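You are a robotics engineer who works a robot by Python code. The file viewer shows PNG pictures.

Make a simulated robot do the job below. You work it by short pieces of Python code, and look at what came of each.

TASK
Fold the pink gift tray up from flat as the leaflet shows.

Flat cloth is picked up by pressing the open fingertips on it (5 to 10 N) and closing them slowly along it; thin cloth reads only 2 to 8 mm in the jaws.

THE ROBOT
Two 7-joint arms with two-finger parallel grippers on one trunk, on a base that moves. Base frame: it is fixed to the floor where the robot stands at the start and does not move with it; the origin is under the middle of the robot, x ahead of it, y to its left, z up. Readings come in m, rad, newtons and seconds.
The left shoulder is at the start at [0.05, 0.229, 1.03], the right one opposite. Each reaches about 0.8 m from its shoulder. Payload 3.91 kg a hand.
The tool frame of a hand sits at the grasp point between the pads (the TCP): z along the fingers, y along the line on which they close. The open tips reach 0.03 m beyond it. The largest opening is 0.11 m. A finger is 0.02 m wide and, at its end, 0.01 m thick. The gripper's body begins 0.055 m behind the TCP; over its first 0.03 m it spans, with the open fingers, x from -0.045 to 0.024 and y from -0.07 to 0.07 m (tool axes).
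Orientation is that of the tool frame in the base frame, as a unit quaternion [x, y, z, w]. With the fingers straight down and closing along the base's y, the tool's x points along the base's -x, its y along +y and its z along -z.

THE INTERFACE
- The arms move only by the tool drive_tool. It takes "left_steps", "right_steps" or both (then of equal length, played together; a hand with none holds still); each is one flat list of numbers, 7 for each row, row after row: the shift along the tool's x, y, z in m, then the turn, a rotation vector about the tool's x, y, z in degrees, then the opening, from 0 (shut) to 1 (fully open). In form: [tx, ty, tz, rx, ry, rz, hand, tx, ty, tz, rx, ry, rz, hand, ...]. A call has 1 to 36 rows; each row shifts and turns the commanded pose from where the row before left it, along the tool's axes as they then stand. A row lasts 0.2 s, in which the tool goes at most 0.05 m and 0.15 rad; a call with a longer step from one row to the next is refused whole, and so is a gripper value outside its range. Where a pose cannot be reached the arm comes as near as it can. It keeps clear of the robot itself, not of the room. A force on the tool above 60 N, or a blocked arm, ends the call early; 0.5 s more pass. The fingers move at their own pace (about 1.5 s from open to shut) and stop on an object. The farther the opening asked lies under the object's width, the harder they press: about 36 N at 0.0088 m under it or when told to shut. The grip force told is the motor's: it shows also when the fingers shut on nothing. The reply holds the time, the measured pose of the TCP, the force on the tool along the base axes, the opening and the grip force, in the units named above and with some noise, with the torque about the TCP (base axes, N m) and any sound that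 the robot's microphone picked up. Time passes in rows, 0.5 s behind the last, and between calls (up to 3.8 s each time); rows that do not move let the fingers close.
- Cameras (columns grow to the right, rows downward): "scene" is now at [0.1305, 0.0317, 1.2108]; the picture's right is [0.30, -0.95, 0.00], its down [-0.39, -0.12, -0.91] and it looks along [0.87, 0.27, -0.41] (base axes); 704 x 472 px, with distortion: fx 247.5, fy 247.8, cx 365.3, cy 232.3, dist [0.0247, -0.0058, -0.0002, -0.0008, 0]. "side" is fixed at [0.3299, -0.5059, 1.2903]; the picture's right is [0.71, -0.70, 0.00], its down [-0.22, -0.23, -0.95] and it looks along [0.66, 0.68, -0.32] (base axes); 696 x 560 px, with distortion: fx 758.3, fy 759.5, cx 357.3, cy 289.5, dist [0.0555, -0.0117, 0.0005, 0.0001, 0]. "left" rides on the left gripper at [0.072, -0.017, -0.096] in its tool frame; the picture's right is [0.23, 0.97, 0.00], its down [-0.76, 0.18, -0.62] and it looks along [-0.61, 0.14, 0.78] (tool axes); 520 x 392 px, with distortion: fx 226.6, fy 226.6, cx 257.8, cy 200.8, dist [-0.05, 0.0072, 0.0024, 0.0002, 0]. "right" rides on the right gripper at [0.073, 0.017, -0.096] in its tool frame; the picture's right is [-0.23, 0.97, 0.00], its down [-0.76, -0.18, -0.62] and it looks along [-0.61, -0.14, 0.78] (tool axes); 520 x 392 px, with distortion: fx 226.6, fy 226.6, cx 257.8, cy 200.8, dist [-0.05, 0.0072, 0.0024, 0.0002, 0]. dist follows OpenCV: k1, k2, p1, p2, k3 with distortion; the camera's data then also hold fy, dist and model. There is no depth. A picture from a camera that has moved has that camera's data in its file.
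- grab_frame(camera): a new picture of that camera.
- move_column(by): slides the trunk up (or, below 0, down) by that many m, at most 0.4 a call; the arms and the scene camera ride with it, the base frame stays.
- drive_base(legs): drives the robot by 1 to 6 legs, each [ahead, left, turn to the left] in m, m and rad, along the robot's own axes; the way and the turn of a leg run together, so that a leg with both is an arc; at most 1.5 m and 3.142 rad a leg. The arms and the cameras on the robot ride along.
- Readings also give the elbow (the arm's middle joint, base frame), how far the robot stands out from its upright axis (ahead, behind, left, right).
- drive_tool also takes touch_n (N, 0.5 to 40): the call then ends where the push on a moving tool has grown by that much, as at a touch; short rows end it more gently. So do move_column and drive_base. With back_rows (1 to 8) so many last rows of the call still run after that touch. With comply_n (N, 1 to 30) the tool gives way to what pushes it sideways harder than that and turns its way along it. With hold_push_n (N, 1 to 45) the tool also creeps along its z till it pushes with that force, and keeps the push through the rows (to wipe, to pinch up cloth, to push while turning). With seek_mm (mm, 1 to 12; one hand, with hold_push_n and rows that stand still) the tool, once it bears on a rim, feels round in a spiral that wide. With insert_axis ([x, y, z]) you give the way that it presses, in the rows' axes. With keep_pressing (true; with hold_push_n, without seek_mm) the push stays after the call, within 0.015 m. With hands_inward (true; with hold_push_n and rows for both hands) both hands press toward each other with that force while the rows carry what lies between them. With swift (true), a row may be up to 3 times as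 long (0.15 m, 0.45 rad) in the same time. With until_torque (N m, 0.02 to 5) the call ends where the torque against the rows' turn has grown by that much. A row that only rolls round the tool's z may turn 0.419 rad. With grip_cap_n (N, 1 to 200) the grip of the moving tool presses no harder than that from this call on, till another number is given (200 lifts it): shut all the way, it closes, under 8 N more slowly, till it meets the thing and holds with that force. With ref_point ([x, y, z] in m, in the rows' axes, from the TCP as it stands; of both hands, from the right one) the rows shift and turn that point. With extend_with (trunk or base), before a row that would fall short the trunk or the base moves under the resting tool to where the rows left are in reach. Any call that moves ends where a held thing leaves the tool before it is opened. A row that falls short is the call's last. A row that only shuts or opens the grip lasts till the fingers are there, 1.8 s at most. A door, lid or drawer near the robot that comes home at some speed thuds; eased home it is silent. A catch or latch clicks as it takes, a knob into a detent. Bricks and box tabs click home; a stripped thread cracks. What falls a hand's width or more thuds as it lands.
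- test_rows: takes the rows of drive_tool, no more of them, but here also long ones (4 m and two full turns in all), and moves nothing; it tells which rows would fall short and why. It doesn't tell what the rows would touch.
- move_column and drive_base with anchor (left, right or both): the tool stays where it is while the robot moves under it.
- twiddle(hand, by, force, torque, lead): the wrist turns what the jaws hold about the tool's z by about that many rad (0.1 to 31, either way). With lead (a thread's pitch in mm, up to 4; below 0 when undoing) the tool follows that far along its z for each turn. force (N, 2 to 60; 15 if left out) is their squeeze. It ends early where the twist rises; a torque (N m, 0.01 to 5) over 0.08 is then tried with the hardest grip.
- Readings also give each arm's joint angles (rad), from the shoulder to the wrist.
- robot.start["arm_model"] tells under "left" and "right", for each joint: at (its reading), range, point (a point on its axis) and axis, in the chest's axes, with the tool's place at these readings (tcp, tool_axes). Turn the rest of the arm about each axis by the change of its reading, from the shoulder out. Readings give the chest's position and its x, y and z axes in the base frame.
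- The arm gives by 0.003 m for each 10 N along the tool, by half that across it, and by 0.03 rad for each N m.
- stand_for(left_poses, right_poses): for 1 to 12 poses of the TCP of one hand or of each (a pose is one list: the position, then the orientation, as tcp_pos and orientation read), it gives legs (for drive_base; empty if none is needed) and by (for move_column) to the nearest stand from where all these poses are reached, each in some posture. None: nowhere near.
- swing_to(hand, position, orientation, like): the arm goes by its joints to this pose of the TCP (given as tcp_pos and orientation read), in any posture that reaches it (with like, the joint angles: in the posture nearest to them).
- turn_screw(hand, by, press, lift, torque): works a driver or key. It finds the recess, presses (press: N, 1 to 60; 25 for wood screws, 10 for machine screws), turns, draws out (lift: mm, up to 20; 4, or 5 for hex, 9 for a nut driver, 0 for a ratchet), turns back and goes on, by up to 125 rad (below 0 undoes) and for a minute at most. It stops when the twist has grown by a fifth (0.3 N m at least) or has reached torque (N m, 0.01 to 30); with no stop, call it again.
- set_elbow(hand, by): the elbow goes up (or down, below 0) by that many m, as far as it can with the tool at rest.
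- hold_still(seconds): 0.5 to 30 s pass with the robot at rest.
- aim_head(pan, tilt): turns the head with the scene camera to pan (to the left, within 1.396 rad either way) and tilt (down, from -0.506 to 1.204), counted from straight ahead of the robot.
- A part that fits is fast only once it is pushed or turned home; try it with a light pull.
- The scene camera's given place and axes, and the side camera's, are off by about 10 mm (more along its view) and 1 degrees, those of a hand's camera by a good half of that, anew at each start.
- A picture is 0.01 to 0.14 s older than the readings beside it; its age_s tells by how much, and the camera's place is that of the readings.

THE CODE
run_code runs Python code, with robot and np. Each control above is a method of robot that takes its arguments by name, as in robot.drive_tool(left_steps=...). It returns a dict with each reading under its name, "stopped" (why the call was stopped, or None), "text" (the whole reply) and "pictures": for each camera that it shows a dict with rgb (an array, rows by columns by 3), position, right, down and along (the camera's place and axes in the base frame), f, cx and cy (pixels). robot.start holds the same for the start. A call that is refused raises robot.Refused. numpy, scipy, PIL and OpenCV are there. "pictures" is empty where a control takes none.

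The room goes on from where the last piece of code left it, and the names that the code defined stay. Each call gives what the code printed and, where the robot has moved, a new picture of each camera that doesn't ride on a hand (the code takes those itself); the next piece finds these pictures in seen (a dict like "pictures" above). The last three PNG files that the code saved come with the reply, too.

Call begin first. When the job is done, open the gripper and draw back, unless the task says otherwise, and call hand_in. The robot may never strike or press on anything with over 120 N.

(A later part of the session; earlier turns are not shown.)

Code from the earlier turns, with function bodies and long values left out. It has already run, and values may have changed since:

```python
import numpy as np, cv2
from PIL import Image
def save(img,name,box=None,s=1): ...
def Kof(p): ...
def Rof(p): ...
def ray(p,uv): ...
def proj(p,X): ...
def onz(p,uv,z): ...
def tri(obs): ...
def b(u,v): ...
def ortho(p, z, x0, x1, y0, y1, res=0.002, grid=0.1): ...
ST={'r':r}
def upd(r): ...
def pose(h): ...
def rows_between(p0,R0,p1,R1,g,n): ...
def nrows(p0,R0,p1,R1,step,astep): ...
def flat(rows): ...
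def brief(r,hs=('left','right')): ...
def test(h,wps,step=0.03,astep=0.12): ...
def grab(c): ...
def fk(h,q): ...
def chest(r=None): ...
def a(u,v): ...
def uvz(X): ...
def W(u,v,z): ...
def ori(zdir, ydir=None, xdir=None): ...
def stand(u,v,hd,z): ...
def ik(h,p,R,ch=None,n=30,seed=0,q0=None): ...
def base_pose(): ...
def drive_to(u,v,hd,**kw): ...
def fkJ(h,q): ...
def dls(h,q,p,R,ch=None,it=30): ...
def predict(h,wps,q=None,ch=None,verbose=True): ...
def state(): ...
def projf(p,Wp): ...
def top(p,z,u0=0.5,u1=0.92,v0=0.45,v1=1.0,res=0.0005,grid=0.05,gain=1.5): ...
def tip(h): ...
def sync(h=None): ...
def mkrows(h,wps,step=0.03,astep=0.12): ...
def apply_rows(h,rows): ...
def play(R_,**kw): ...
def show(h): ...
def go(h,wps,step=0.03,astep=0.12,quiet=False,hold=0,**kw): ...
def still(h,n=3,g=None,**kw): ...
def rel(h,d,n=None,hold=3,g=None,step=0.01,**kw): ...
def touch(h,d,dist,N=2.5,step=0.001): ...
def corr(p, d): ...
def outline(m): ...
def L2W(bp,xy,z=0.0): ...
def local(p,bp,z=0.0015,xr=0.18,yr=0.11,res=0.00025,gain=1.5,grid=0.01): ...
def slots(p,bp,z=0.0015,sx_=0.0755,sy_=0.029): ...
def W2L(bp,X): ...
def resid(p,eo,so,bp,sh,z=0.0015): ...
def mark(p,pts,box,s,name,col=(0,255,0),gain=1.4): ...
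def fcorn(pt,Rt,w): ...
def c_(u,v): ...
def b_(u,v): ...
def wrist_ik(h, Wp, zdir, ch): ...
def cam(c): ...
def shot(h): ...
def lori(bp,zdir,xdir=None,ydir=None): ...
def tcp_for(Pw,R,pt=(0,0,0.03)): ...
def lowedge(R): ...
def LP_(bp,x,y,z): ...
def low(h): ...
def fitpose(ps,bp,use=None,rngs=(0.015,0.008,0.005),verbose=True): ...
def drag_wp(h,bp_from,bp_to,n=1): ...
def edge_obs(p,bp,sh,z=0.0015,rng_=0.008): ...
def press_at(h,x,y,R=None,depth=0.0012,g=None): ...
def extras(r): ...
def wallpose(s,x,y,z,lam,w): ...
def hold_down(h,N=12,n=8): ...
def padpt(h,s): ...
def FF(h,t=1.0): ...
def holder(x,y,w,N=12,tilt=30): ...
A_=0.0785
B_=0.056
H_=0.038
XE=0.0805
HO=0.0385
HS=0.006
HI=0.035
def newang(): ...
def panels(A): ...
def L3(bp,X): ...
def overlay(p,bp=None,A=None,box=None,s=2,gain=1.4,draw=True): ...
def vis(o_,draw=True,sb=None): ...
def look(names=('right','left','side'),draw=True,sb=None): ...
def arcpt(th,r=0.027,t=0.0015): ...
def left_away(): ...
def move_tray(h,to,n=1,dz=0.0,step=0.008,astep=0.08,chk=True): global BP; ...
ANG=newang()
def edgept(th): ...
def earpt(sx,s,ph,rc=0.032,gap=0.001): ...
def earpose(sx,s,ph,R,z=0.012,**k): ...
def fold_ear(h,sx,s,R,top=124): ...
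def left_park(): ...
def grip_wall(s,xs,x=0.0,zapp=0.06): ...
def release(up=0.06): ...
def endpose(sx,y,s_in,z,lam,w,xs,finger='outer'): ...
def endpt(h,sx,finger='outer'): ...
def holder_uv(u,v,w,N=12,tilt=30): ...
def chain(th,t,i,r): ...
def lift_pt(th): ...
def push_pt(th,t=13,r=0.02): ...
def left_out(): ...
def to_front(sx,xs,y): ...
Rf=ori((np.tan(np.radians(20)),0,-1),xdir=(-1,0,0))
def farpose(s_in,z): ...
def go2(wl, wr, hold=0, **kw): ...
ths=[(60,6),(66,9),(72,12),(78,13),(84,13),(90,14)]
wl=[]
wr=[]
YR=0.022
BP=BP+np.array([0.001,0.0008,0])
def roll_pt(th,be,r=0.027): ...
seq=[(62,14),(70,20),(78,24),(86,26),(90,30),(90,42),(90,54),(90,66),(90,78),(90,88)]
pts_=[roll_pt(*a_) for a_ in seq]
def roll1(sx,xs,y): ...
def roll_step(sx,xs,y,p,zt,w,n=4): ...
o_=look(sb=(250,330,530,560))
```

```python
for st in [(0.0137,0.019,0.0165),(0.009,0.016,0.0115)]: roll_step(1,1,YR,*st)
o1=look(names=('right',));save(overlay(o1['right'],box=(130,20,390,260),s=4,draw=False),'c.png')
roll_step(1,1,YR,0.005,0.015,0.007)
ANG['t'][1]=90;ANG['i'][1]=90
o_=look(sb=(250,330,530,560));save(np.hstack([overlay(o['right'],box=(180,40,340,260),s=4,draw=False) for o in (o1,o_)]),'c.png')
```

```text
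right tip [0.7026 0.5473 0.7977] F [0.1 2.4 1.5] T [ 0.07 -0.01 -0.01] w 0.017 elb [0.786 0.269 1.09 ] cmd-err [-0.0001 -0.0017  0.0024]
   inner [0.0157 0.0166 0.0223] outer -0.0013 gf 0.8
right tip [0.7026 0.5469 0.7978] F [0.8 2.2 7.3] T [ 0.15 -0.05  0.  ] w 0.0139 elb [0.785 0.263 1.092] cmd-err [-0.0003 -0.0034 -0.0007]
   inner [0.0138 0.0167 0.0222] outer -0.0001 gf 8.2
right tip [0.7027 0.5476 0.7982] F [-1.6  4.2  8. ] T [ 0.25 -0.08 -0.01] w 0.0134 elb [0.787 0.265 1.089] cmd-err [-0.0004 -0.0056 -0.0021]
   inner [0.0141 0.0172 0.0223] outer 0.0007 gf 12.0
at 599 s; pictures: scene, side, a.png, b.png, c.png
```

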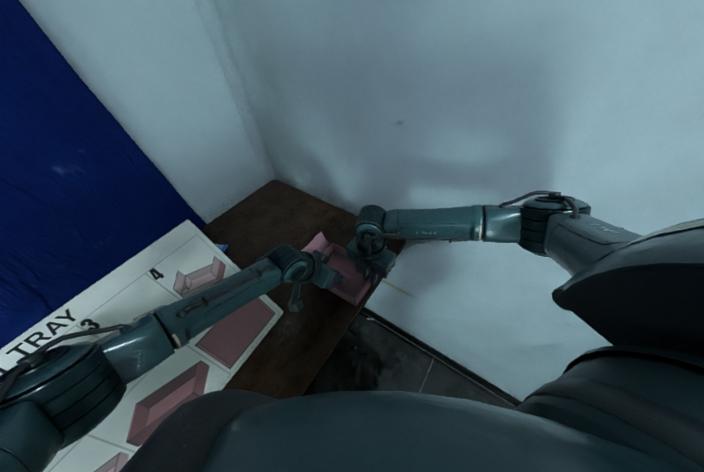

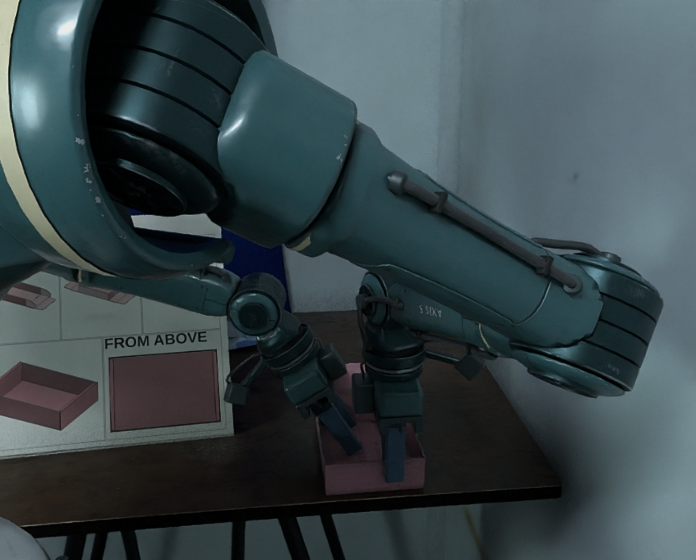

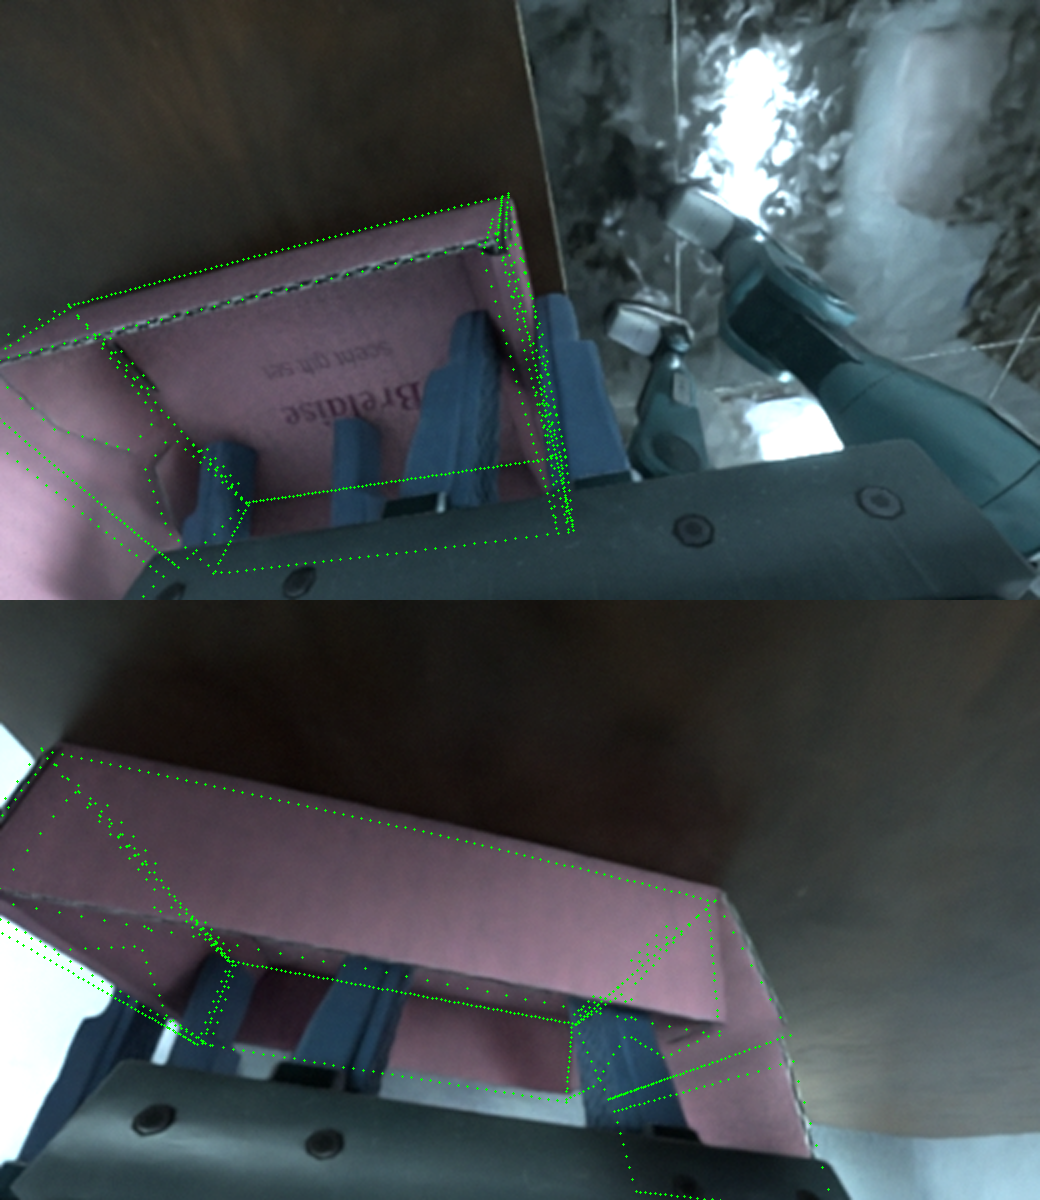

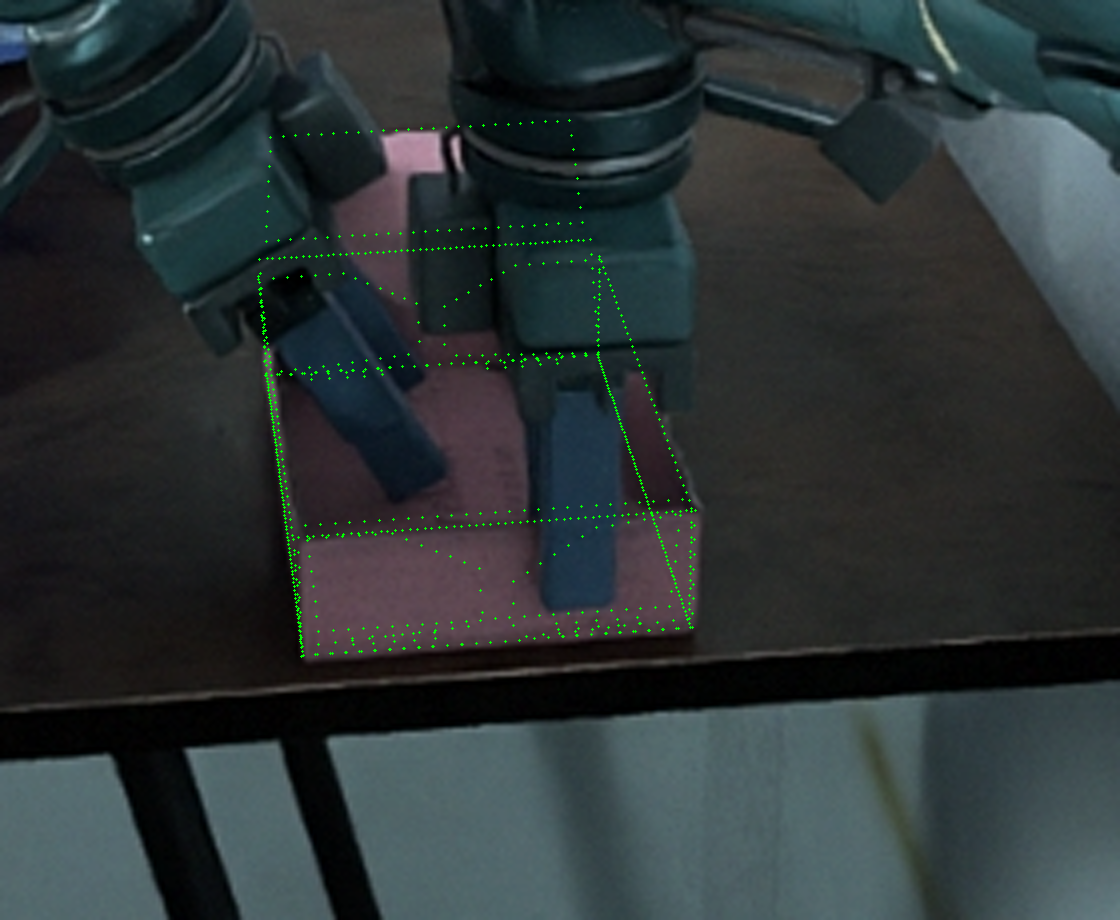

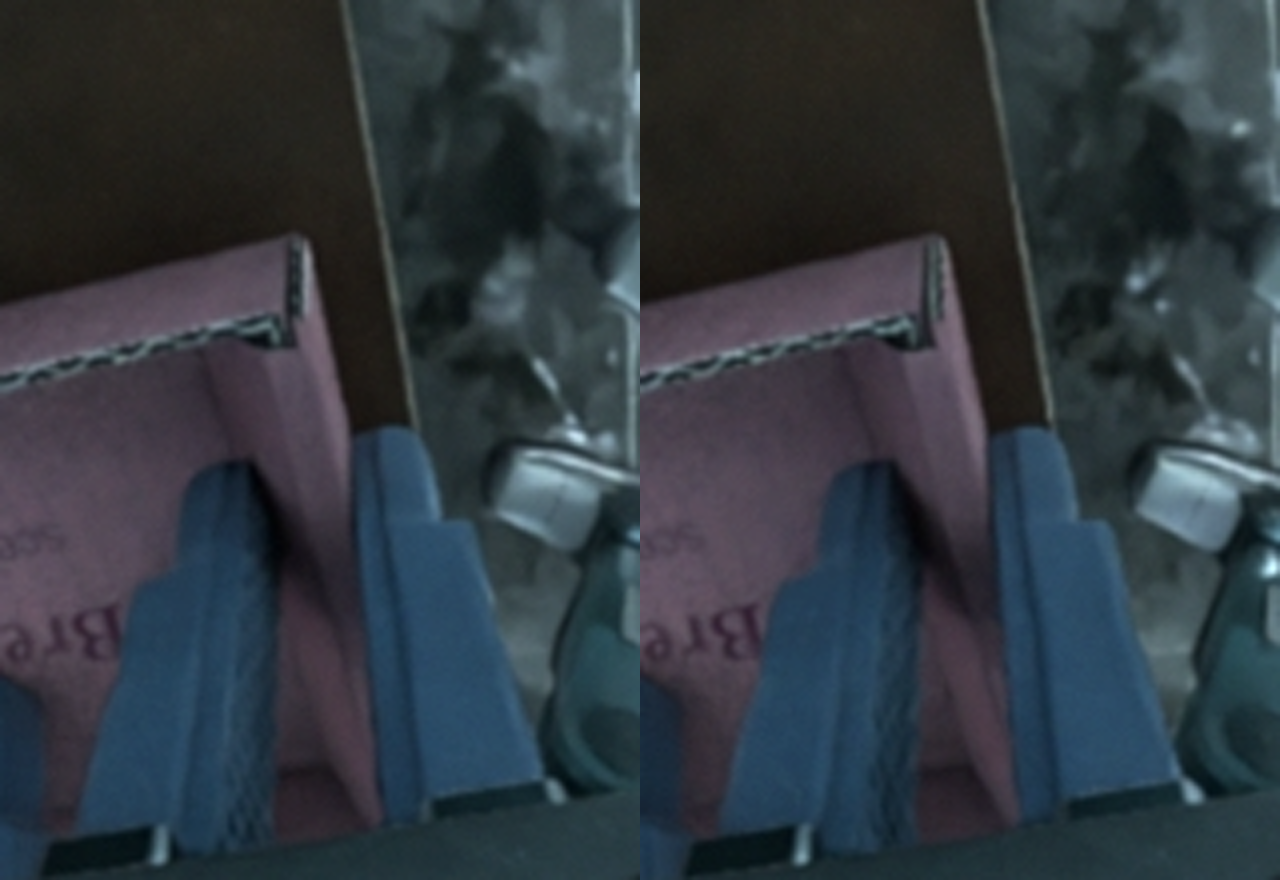

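```python
for k in range(3):
    rel('right',(0,0.0005 if k==0 else 0,0.0015),hold=5);print('   inner',endpt('right',1,'inner'),'gf',ST['r']['right_grasp_force'])
o_=look(sb=(250,330,530,560));save(np.hstack([overlay(o['right'],box=(180,40,340,260),s=4,draw=False) for o in (o1,o_)]),'c.png');show('left')
```

```text
right tip [0.7027 0.5475 0.7982] F [0.8 2.6 6.1] T [0.38 0.09 0.03] w 0.0133 elb [0.787 0.265 1.089] cmd-err [-0.0004 -0.0051 -0.0006]
   inner [0.014  0.0172 0.0223] gf 13.8
right tip [0.7027 0.5474 0.7982] F [0.6 4.  2.1] T [0.42 0.02 0.02] w 0.0133 elb [0.787 0.265 1.089] cmd-err [-0.0004 -0.0049  0.0009]
   inner [0.0139 0.0172 0.0223] gf 13.2
right tip [0.7026 0.5472 0.7983] F [ 0.2  5.7 -1.2] T [0.41 0.03 0.02] w 0.0133 elb [0.787 0.265 1.089] cmd-err [-0.0003 -0.0047  0.0023]
   inner [0.0137 0.0173 0.0222] gf 14.0
left tip [0.6687 0.6498 0.7872] F [-2.8 -0.9 13.2] T [-0.05 -0.01 -0.09] w 0.0494 elb [0.275 0.672 1.07 ] cmd-err [-0.0016  0.0024  0.    ]
at 603 s; pictures: scene, side, a.png, b.png, c.png
```

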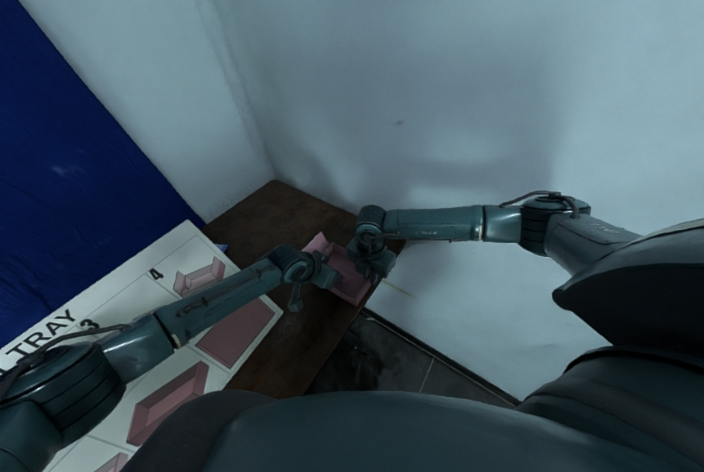

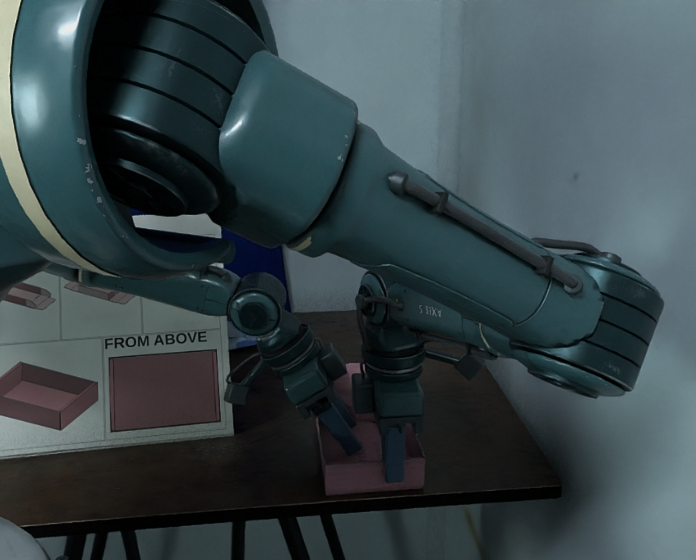

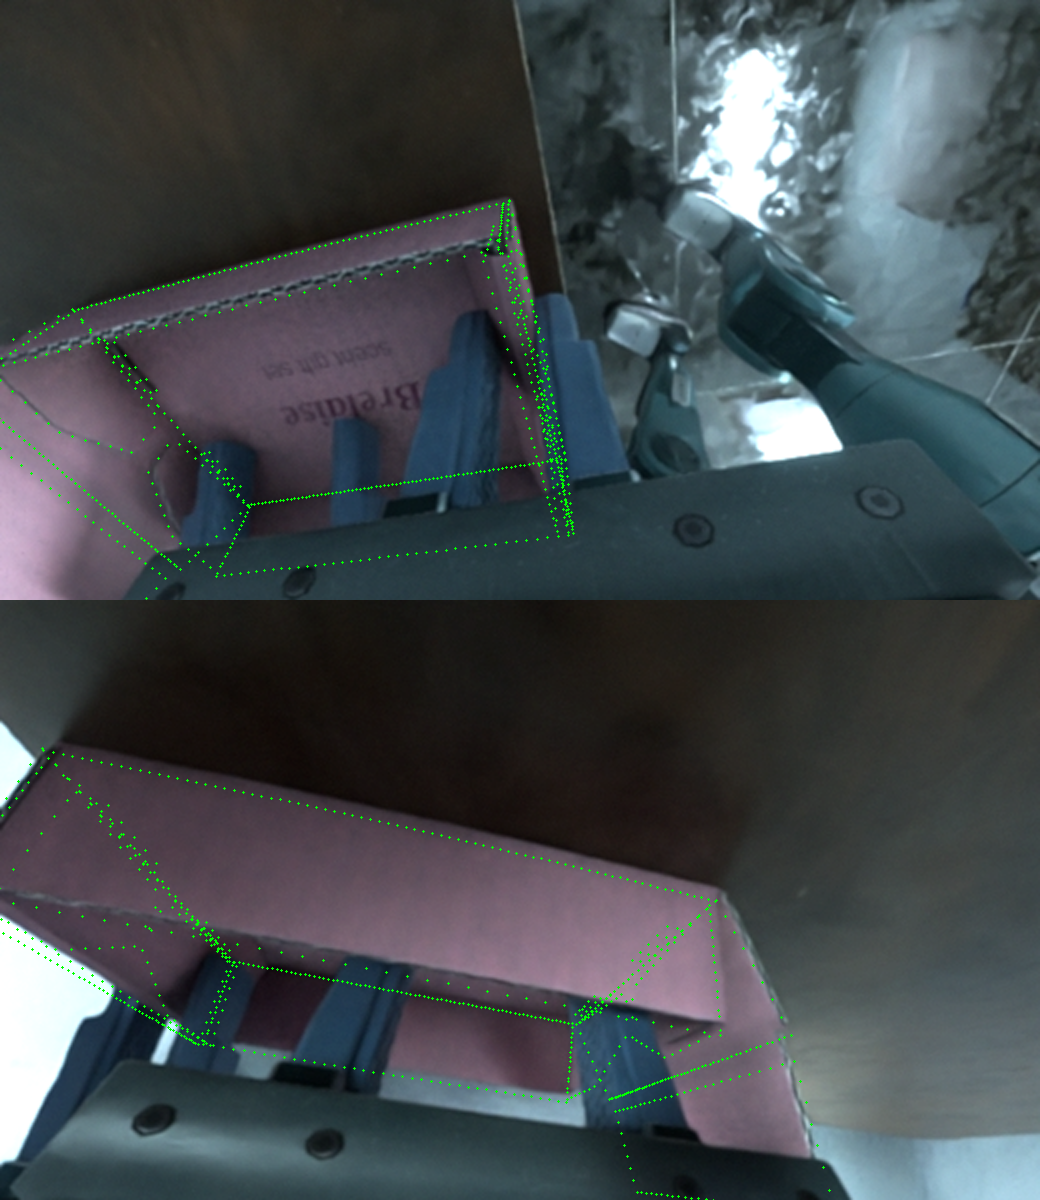

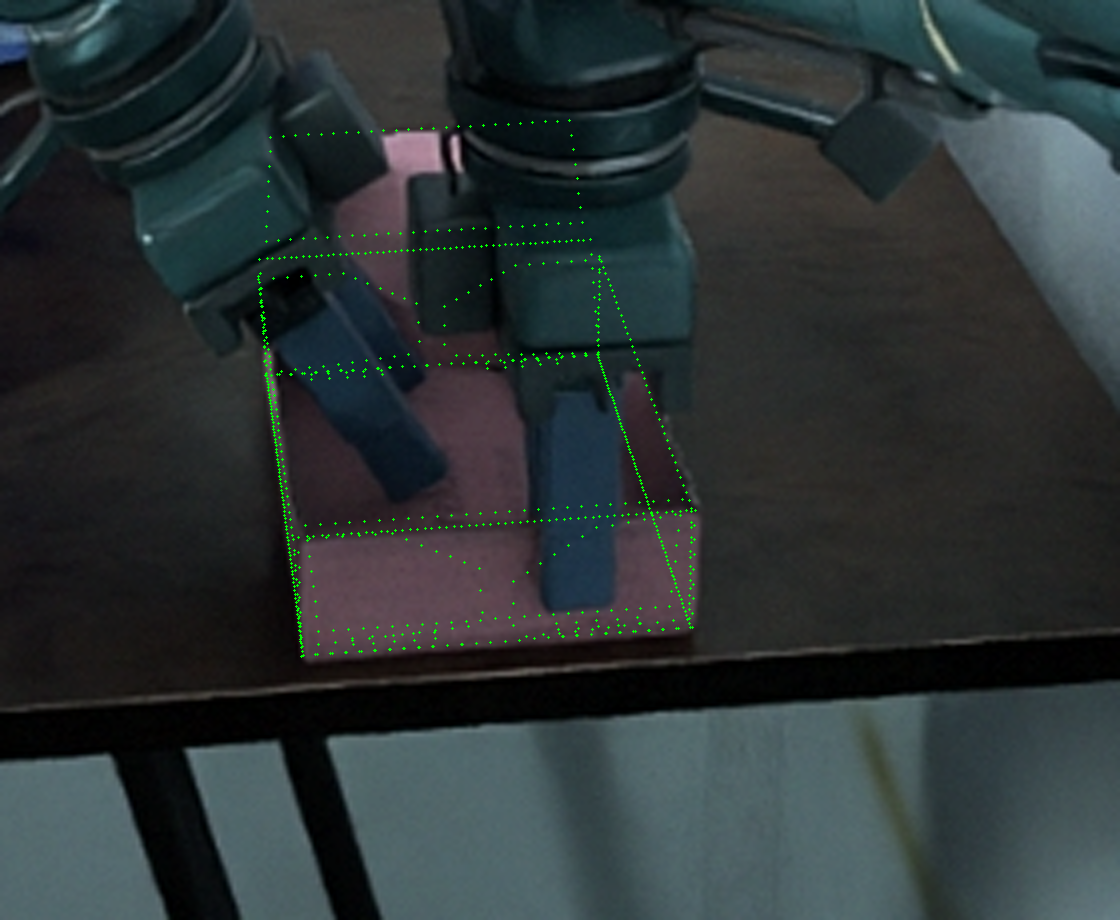

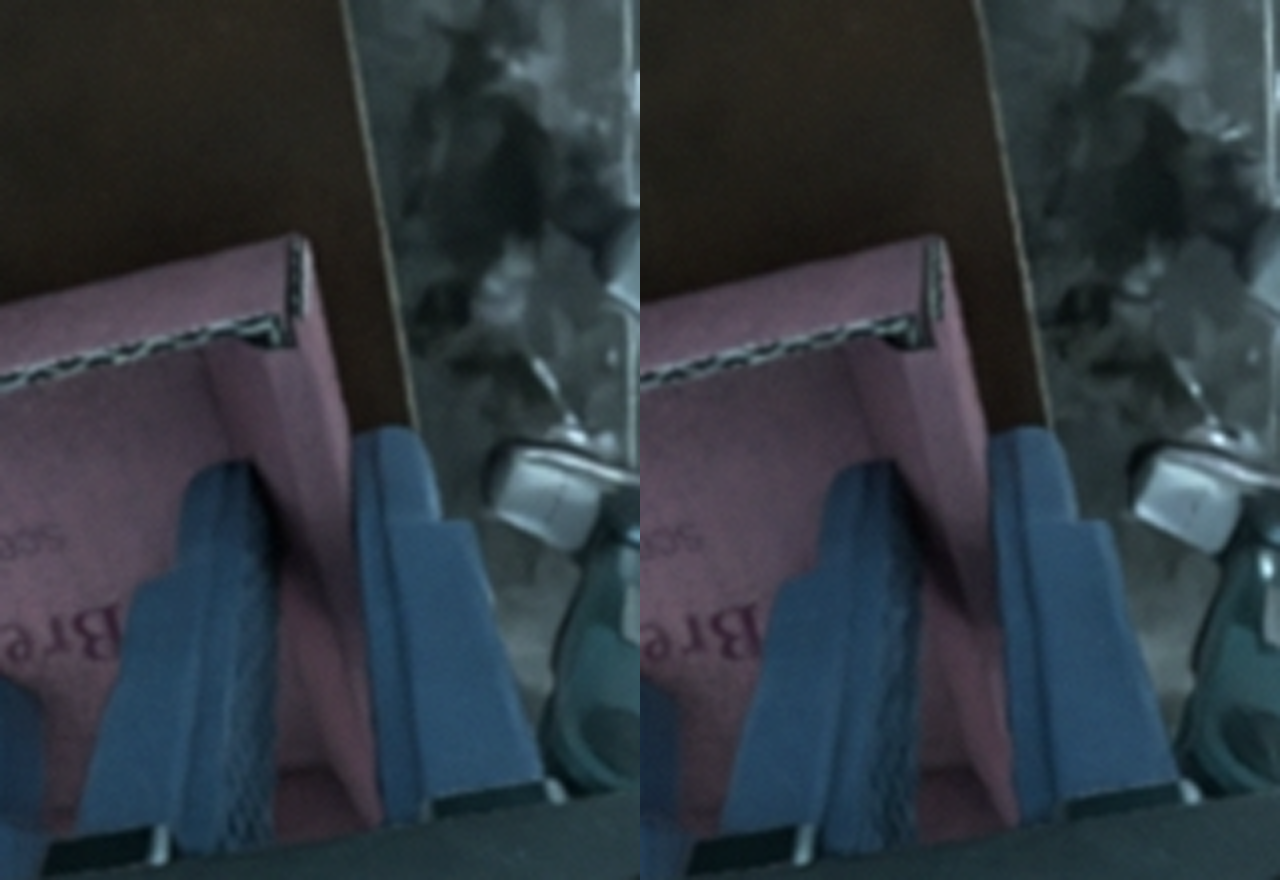

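```python
import inspect
state()
look(('left','right'), False)
```

```text
left uvz [0.6534 0.6499 0.813 ] z [ 0.51  -0.003 -0.86 ] y [ 0.003  1.    -0.002] elb [0.275 0.672 1.07 ] q [ 0.97  0.08 -1.58  1.13  0.94 -0.75  0.18] F [-2.8 -0.9 13.2] w 0.0494
right uvz [0.7026 0.5468 0.8283] z [ 0.001  0.011 -1.   ] y [-0.003 -1.    -0.011] elb [0.787 0.265 1.089] q [ 0.85  0.72 -1.34  1.64 -2.13  1.35  1.93] F [ 0.5  4.9 -0.3] w 0.0132
at 603 s; pictures: scene, side, a.png
```

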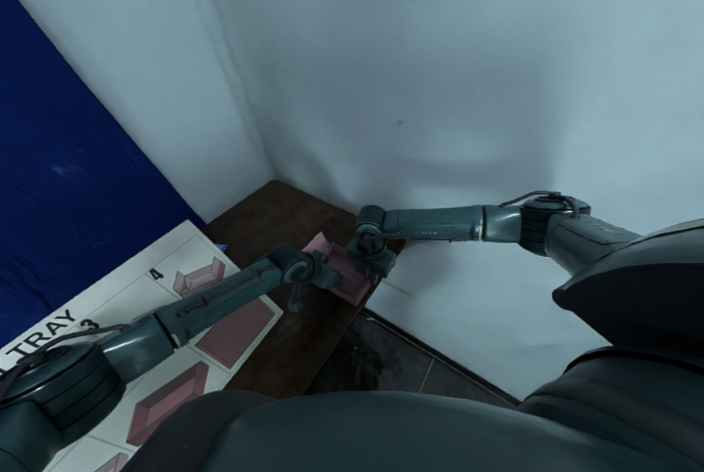

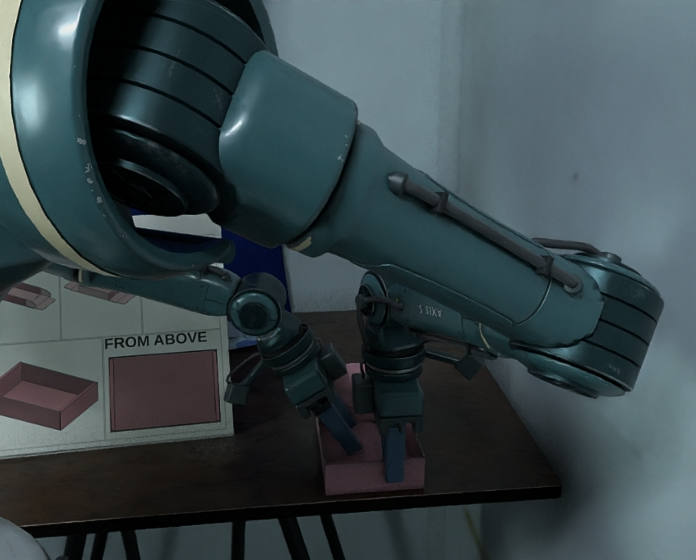

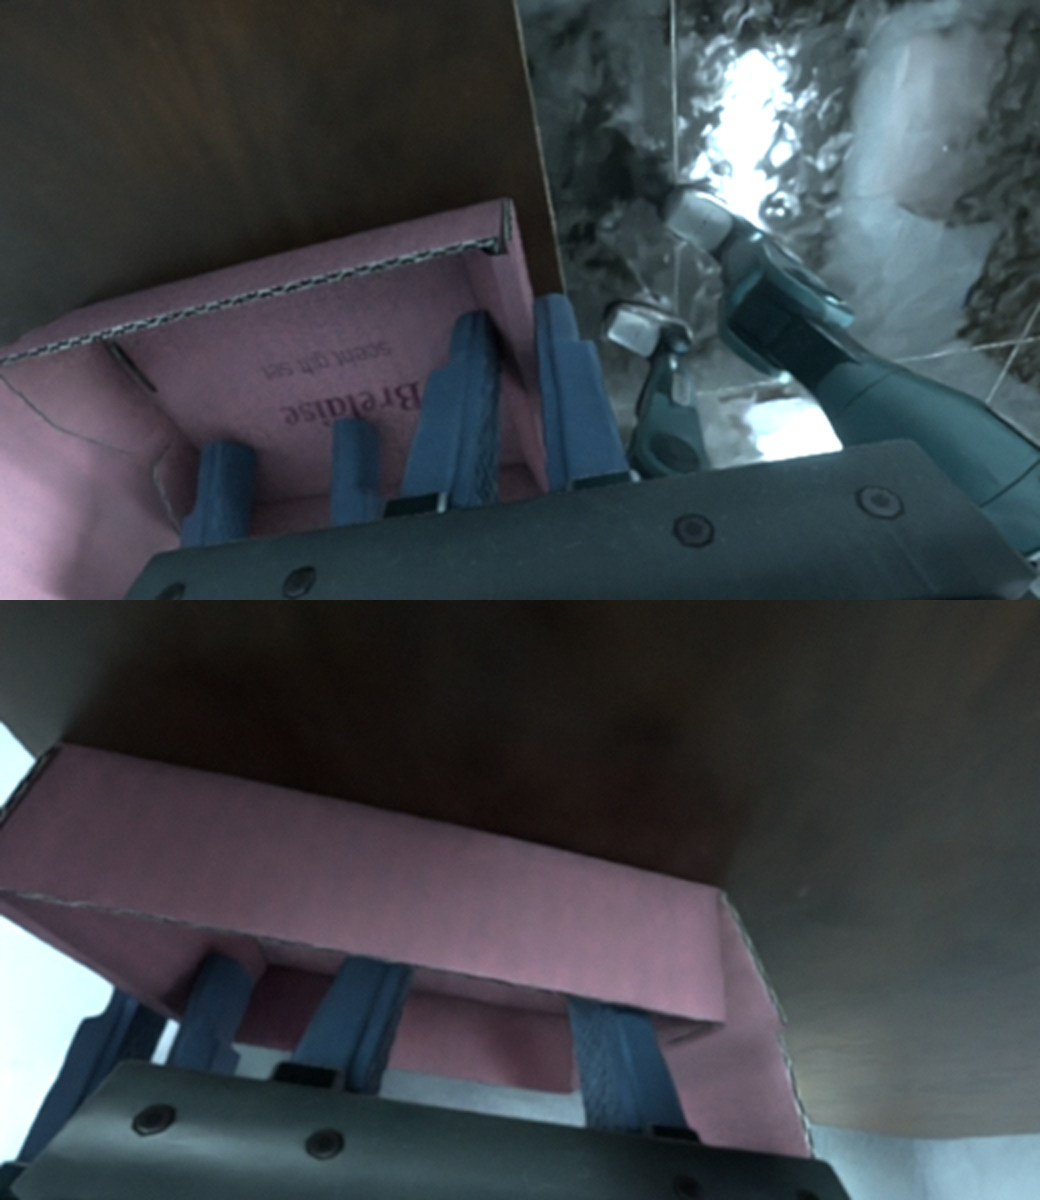

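```python
pr=cam('right');pl=cam('left')
print(pr.keys())
save(pr['rgb'],'a.png',(210,80,310,260),7)
save(pl['rgb'],'b.png',(40,140,240,280),6)
```

```text
dict_keys(['position', 'right', 'down', 'along', 'f', 'cx', 'cy', 'fy', 'dist', 'model', 'age_s', 'rgb'])
at 603 s; pictures: a.png, b.png
```

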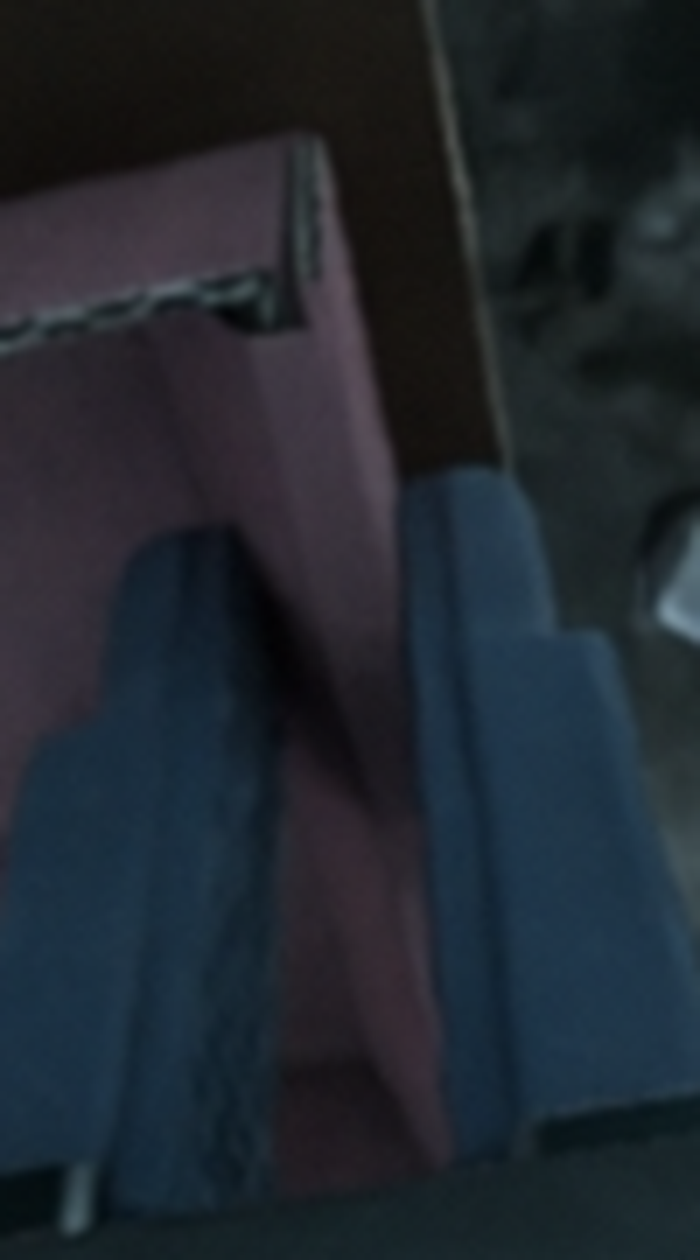

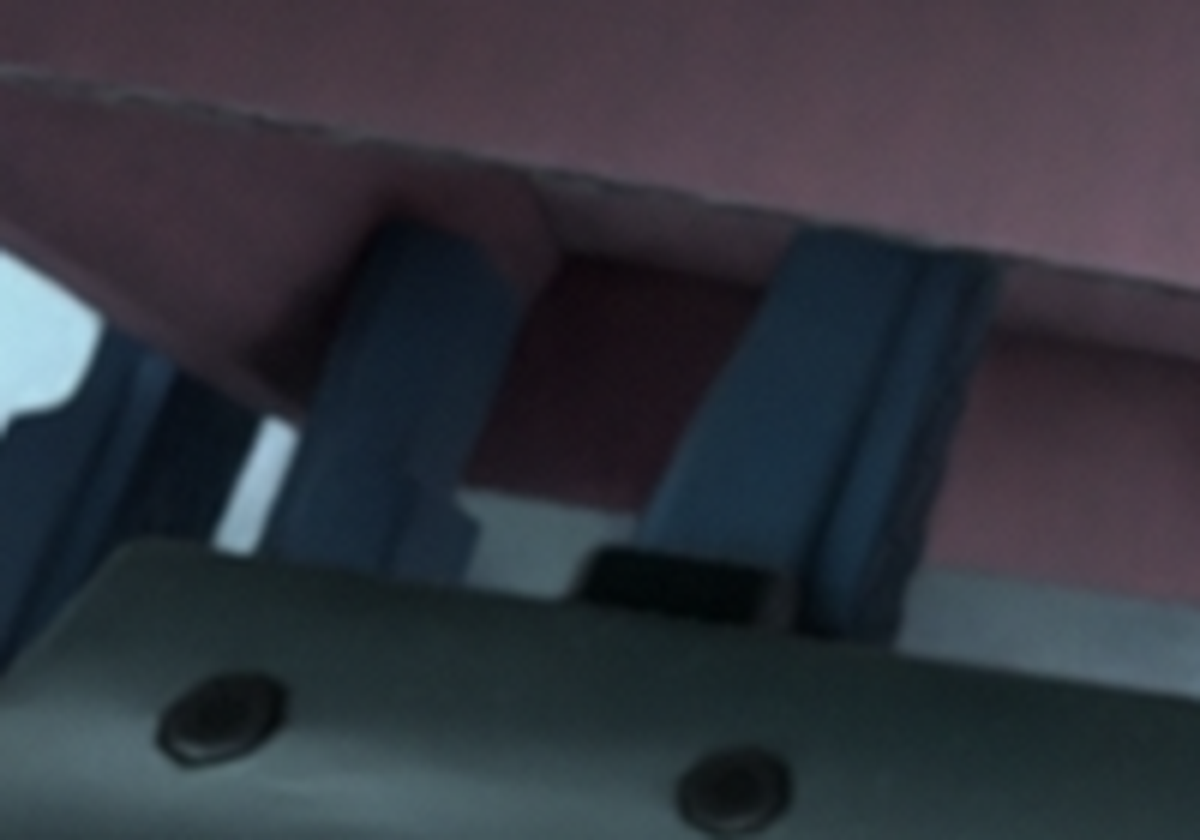

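```python
def avg(c,n=6):
    ps=[cam(c) for _ in range(n)];p=dict(ps[0]);p['rgb']=np.mean([q['rgb'].astype(float) for q in ps],0);return p
pr=avg('right',8);pl=avg('left',8)
def enh(p,box,s,lo=0,hi=130):
    im=p['rgb'][box[1]:box[3],box[0]:box[2]].astype(np.float32)
    im=cv2.resize(im,None,fx=s,fy=s,interpolation=cv2.INTER_CUBIC)
    return np.clip((im-lo)/(hi-lo)*255,0,255).astype(np.uint8)
Image.fromarray(enh(pr,(215,90,285,170),14)).save('a.png')
Image.fromarray(enh(pl,(30,140,170,240),8,0,110)).save('b.png')
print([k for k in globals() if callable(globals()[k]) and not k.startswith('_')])
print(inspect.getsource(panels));print(ANG,BP)
```

```text
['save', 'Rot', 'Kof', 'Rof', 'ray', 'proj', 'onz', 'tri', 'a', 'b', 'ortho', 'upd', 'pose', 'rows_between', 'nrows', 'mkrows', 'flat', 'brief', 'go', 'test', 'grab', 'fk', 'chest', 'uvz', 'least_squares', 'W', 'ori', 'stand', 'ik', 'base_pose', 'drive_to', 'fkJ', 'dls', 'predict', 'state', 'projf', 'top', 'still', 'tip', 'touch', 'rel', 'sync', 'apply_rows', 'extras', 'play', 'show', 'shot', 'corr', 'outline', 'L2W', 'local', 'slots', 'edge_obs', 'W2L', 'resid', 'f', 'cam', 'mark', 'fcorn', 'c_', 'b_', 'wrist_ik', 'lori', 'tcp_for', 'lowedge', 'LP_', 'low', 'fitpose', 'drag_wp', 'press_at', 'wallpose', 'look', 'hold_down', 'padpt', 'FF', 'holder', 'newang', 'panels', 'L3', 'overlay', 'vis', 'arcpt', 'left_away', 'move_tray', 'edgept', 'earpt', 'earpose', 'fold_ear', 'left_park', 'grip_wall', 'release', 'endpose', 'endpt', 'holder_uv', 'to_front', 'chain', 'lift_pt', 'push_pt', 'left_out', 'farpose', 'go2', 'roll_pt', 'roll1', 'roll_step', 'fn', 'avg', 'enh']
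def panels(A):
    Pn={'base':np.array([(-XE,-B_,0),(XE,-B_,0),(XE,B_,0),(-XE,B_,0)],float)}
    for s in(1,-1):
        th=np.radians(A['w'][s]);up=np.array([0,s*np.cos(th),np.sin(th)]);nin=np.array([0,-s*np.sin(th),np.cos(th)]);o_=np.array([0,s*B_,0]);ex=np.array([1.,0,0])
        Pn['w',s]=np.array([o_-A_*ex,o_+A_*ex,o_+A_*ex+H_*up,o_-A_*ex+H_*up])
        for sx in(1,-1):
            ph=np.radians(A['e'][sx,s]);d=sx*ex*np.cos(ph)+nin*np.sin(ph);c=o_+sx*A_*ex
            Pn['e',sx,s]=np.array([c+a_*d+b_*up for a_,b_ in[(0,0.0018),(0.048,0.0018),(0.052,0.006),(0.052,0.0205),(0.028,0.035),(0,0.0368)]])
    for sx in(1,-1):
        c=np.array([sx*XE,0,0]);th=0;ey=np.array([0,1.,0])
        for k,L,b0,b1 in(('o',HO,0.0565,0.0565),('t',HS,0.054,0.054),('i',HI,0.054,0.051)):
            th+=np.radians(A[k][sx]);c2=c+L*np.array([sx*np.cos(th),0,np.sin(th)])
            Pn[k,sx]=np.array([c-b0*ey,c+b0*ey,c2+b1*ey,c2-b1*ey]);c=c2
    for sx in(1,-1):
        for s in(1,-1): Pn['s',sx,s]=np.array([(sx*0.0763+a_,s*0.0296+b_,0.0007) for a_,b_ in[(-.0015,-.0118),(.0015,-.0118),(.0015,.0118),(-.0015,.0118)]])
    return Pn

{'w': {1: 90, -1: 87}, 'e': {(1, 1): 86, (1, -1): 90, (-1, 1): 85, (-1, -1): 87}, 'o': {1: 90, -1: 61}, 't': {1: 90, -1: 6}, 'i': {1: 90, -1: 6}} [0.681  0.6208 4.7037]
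at 603 s; pictures: a.png, b.png
```

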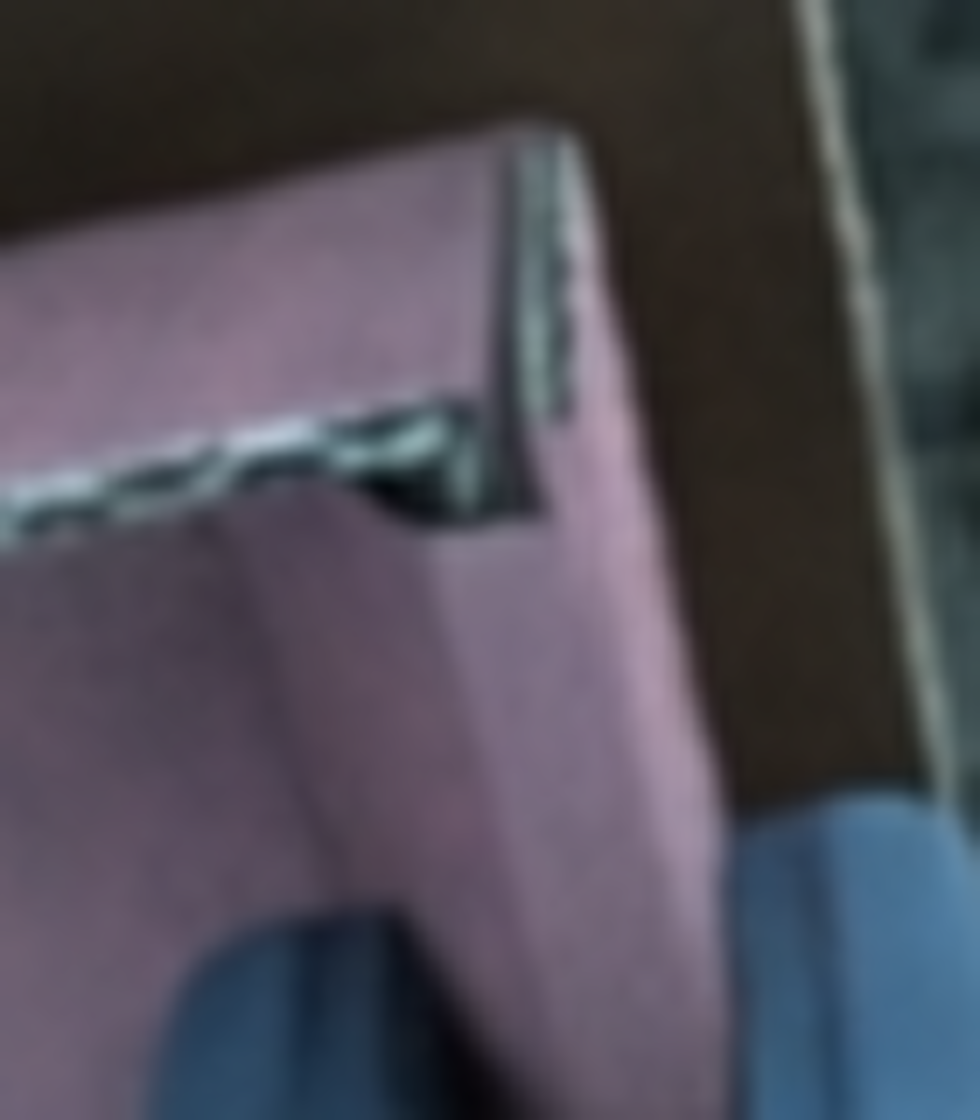

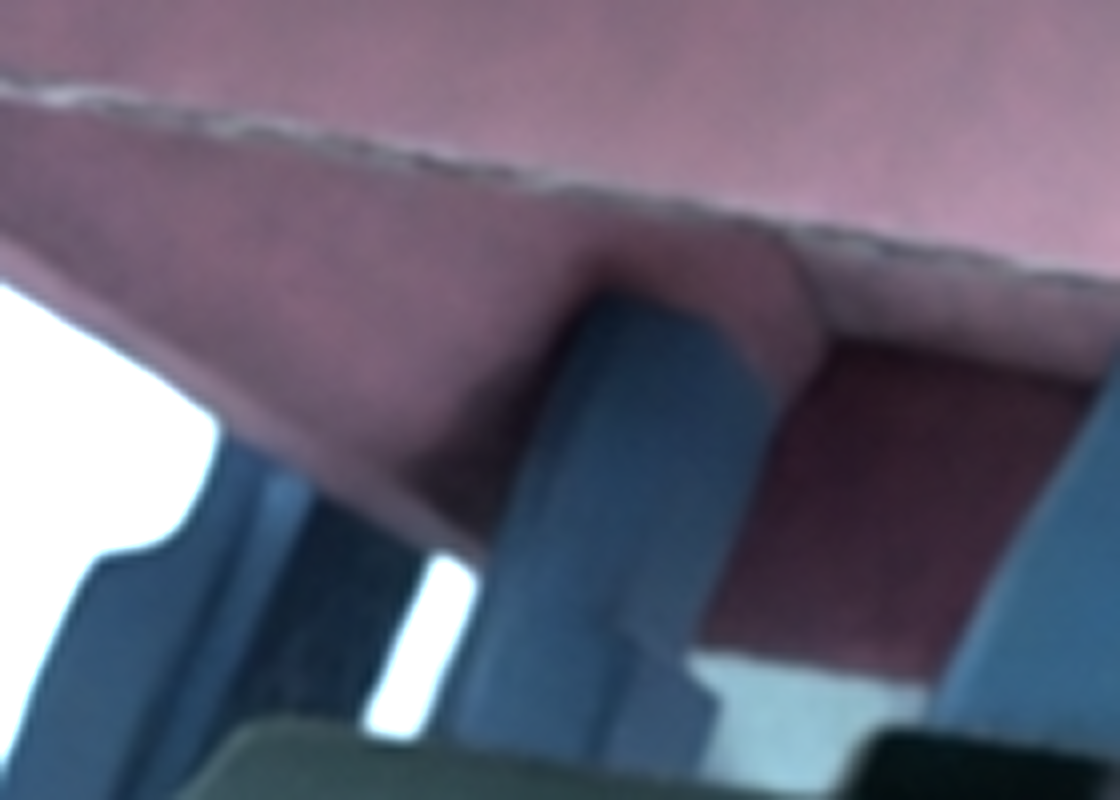

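```python
print(HO,HS,HI,A_,B_,H_)
def onplane(p,px,ax,val):
    o=np.array(p['position']);d=ray(p,*px) if ray.__code__.co_argcount==3 else ray(p,px)
    if isinstance(d,tuple): d=d[1]
    a=W2L(BP,o);b=W2L(BP,o+d)-a
    t=(val-a[ax])/b[ax];q=a+t*b;return np.array([XE-q[0],q[1],q[2]]).round(4)
cR=lambda x,y:(215+x/14-0.5,90+y/14-0.5)
cL=lambda x,y:(30+x/8-0.5,140+y/8-0.5)
print('cam',W2L(BP,np.array(pr['position'])),W2L(BP,np.array(pl['position'])))
for n,px in [('strip in',(420,530)),('strip out',(545,520)),('flap side',(345,490))]:
    print(n,onplane(pr,cR(*px),1,0.054),onplane(pr,cR(*px),2,0.039))
for n,px in [('outer top',(560,425)),('outer bot',(555,135)),('wall top end',(470,400)),('wall top',(100,470))]:
    print(n,onplane(pr,cR(*px),1,0.0567))
for px in [(235,550),(330,870)]:
    print('bottom',[onplane(pr,cR(*px),2,z) for z in(0.0015,0.004)])
for px in [(785,245),(830,335),(780,410)]:
    print('L',onplane(pl,cL(*px),2,0.0015),onplane(pl,cL(*px),1,0.054))
for px in [(860,340),(1080,385)]:
    print('L floor/wall',onplane(pl,cL(*px),2,0.0015))
```

```text
0.0385 0.006 0.035 0.0785 0.056 0.038
cam [0.0911 0.0921 0.1419] [-0.017  -0.1446  0.074 ]
strip in [0.0047 0.054  0.0363] [0.0043 0.055  0.039 ]
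strip out [0.0003 0.054  0.0378] [0.0001 0.0544 0.039 ]
flap side [0.0077 0.054  0.0307] [0.0064 0.0568 0.039 ]
outer top [-0.0009  0.0567  0.0368]
outer bot [-0.0001  0.0567  0.0004]
wall top end [0.0024 0.0567 0.0323]
wall top [0.016  0.0567 0.031 ]
bottom [array([0.0181, 0.0424, 0.0015]), array([0.0176, 0.0433, 0.004 ])]
bottom [array([0.0182, 0.0259, 0.0015]), array([0.0177, 0.0271, 0.004 ])]
L [0.021  0.0266 0.0015] [ 0.0087  0.054  -0.0101]
L [0.0188 0.0487 0.0015] [ 0.0166  0.054  -0.0005]
L [0.0045 0.0773 0.0015] [0.0143 0.054  0.0091]
L floor/wall [0.022  0.0486 0.0015]
L floor/wall [0.0452 0.05   0.0015]
at 603 s; pictures: none, as the robot has not moved
```

```python
print(endpt('right',1,'inner'),endpt('right',1,'outer'))
roll_step(1,1,YR,0.0135,0.017,0.0150,n=3)
roll_step(1,1,YR,0.0150,0.013,0.0170,n=4)
roll_step(1,1,YR,0.0160,0.0095,0.0180,n=4)
pr=avg('right',3);pl=avg('left',3)
Image.fromarray(enh(pr,(200,80,300,200),9)).save('a.png')
Image.fromarray(enh(pl,(30,120,190,240),6,0,110)).save('b.png')
```

```text
[0.0136 0.0173 0.0223] [0.0004 0.0171 0.0223]
right tip [0.7022 0.5481 0.7956] F [-0.1 -0.7  0.4] T [-0.01  0.05  0.03] w 0.0157 elb [0.785 0.269 1.093] cmd-err [ 0.0003 -0.0021  0.0025]
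   inner [0.0158 0.0145 0.0218] outer 0.0001 gf 2.5
right tip [0.7029 0.5479 0.7933] F [0.6 1.2 2. ] T [ 0.07 -0.03  0.01] w 0.0171 elb [0.785 0.269 1.086] cmd-err [-0.0004 -0.0013  0.0008]
   inner [0.0163 0.0122 0.0224] outer -0.0008 gf 0.5
right tip [0.7029 0.5477 0.7874] F [-0.   0.2  1. ] T [ 0.03  0.03 -0.03] w 0.0177 elb [0.781 0.271 1.084] cmd-err [-0.0004 -0.0007  0.0032]
   inner [0.0165 0.0063 0.0225] outer -0.0012 gf 0.7
at 609 s; pictures: scene, side, a.png, b.png
```

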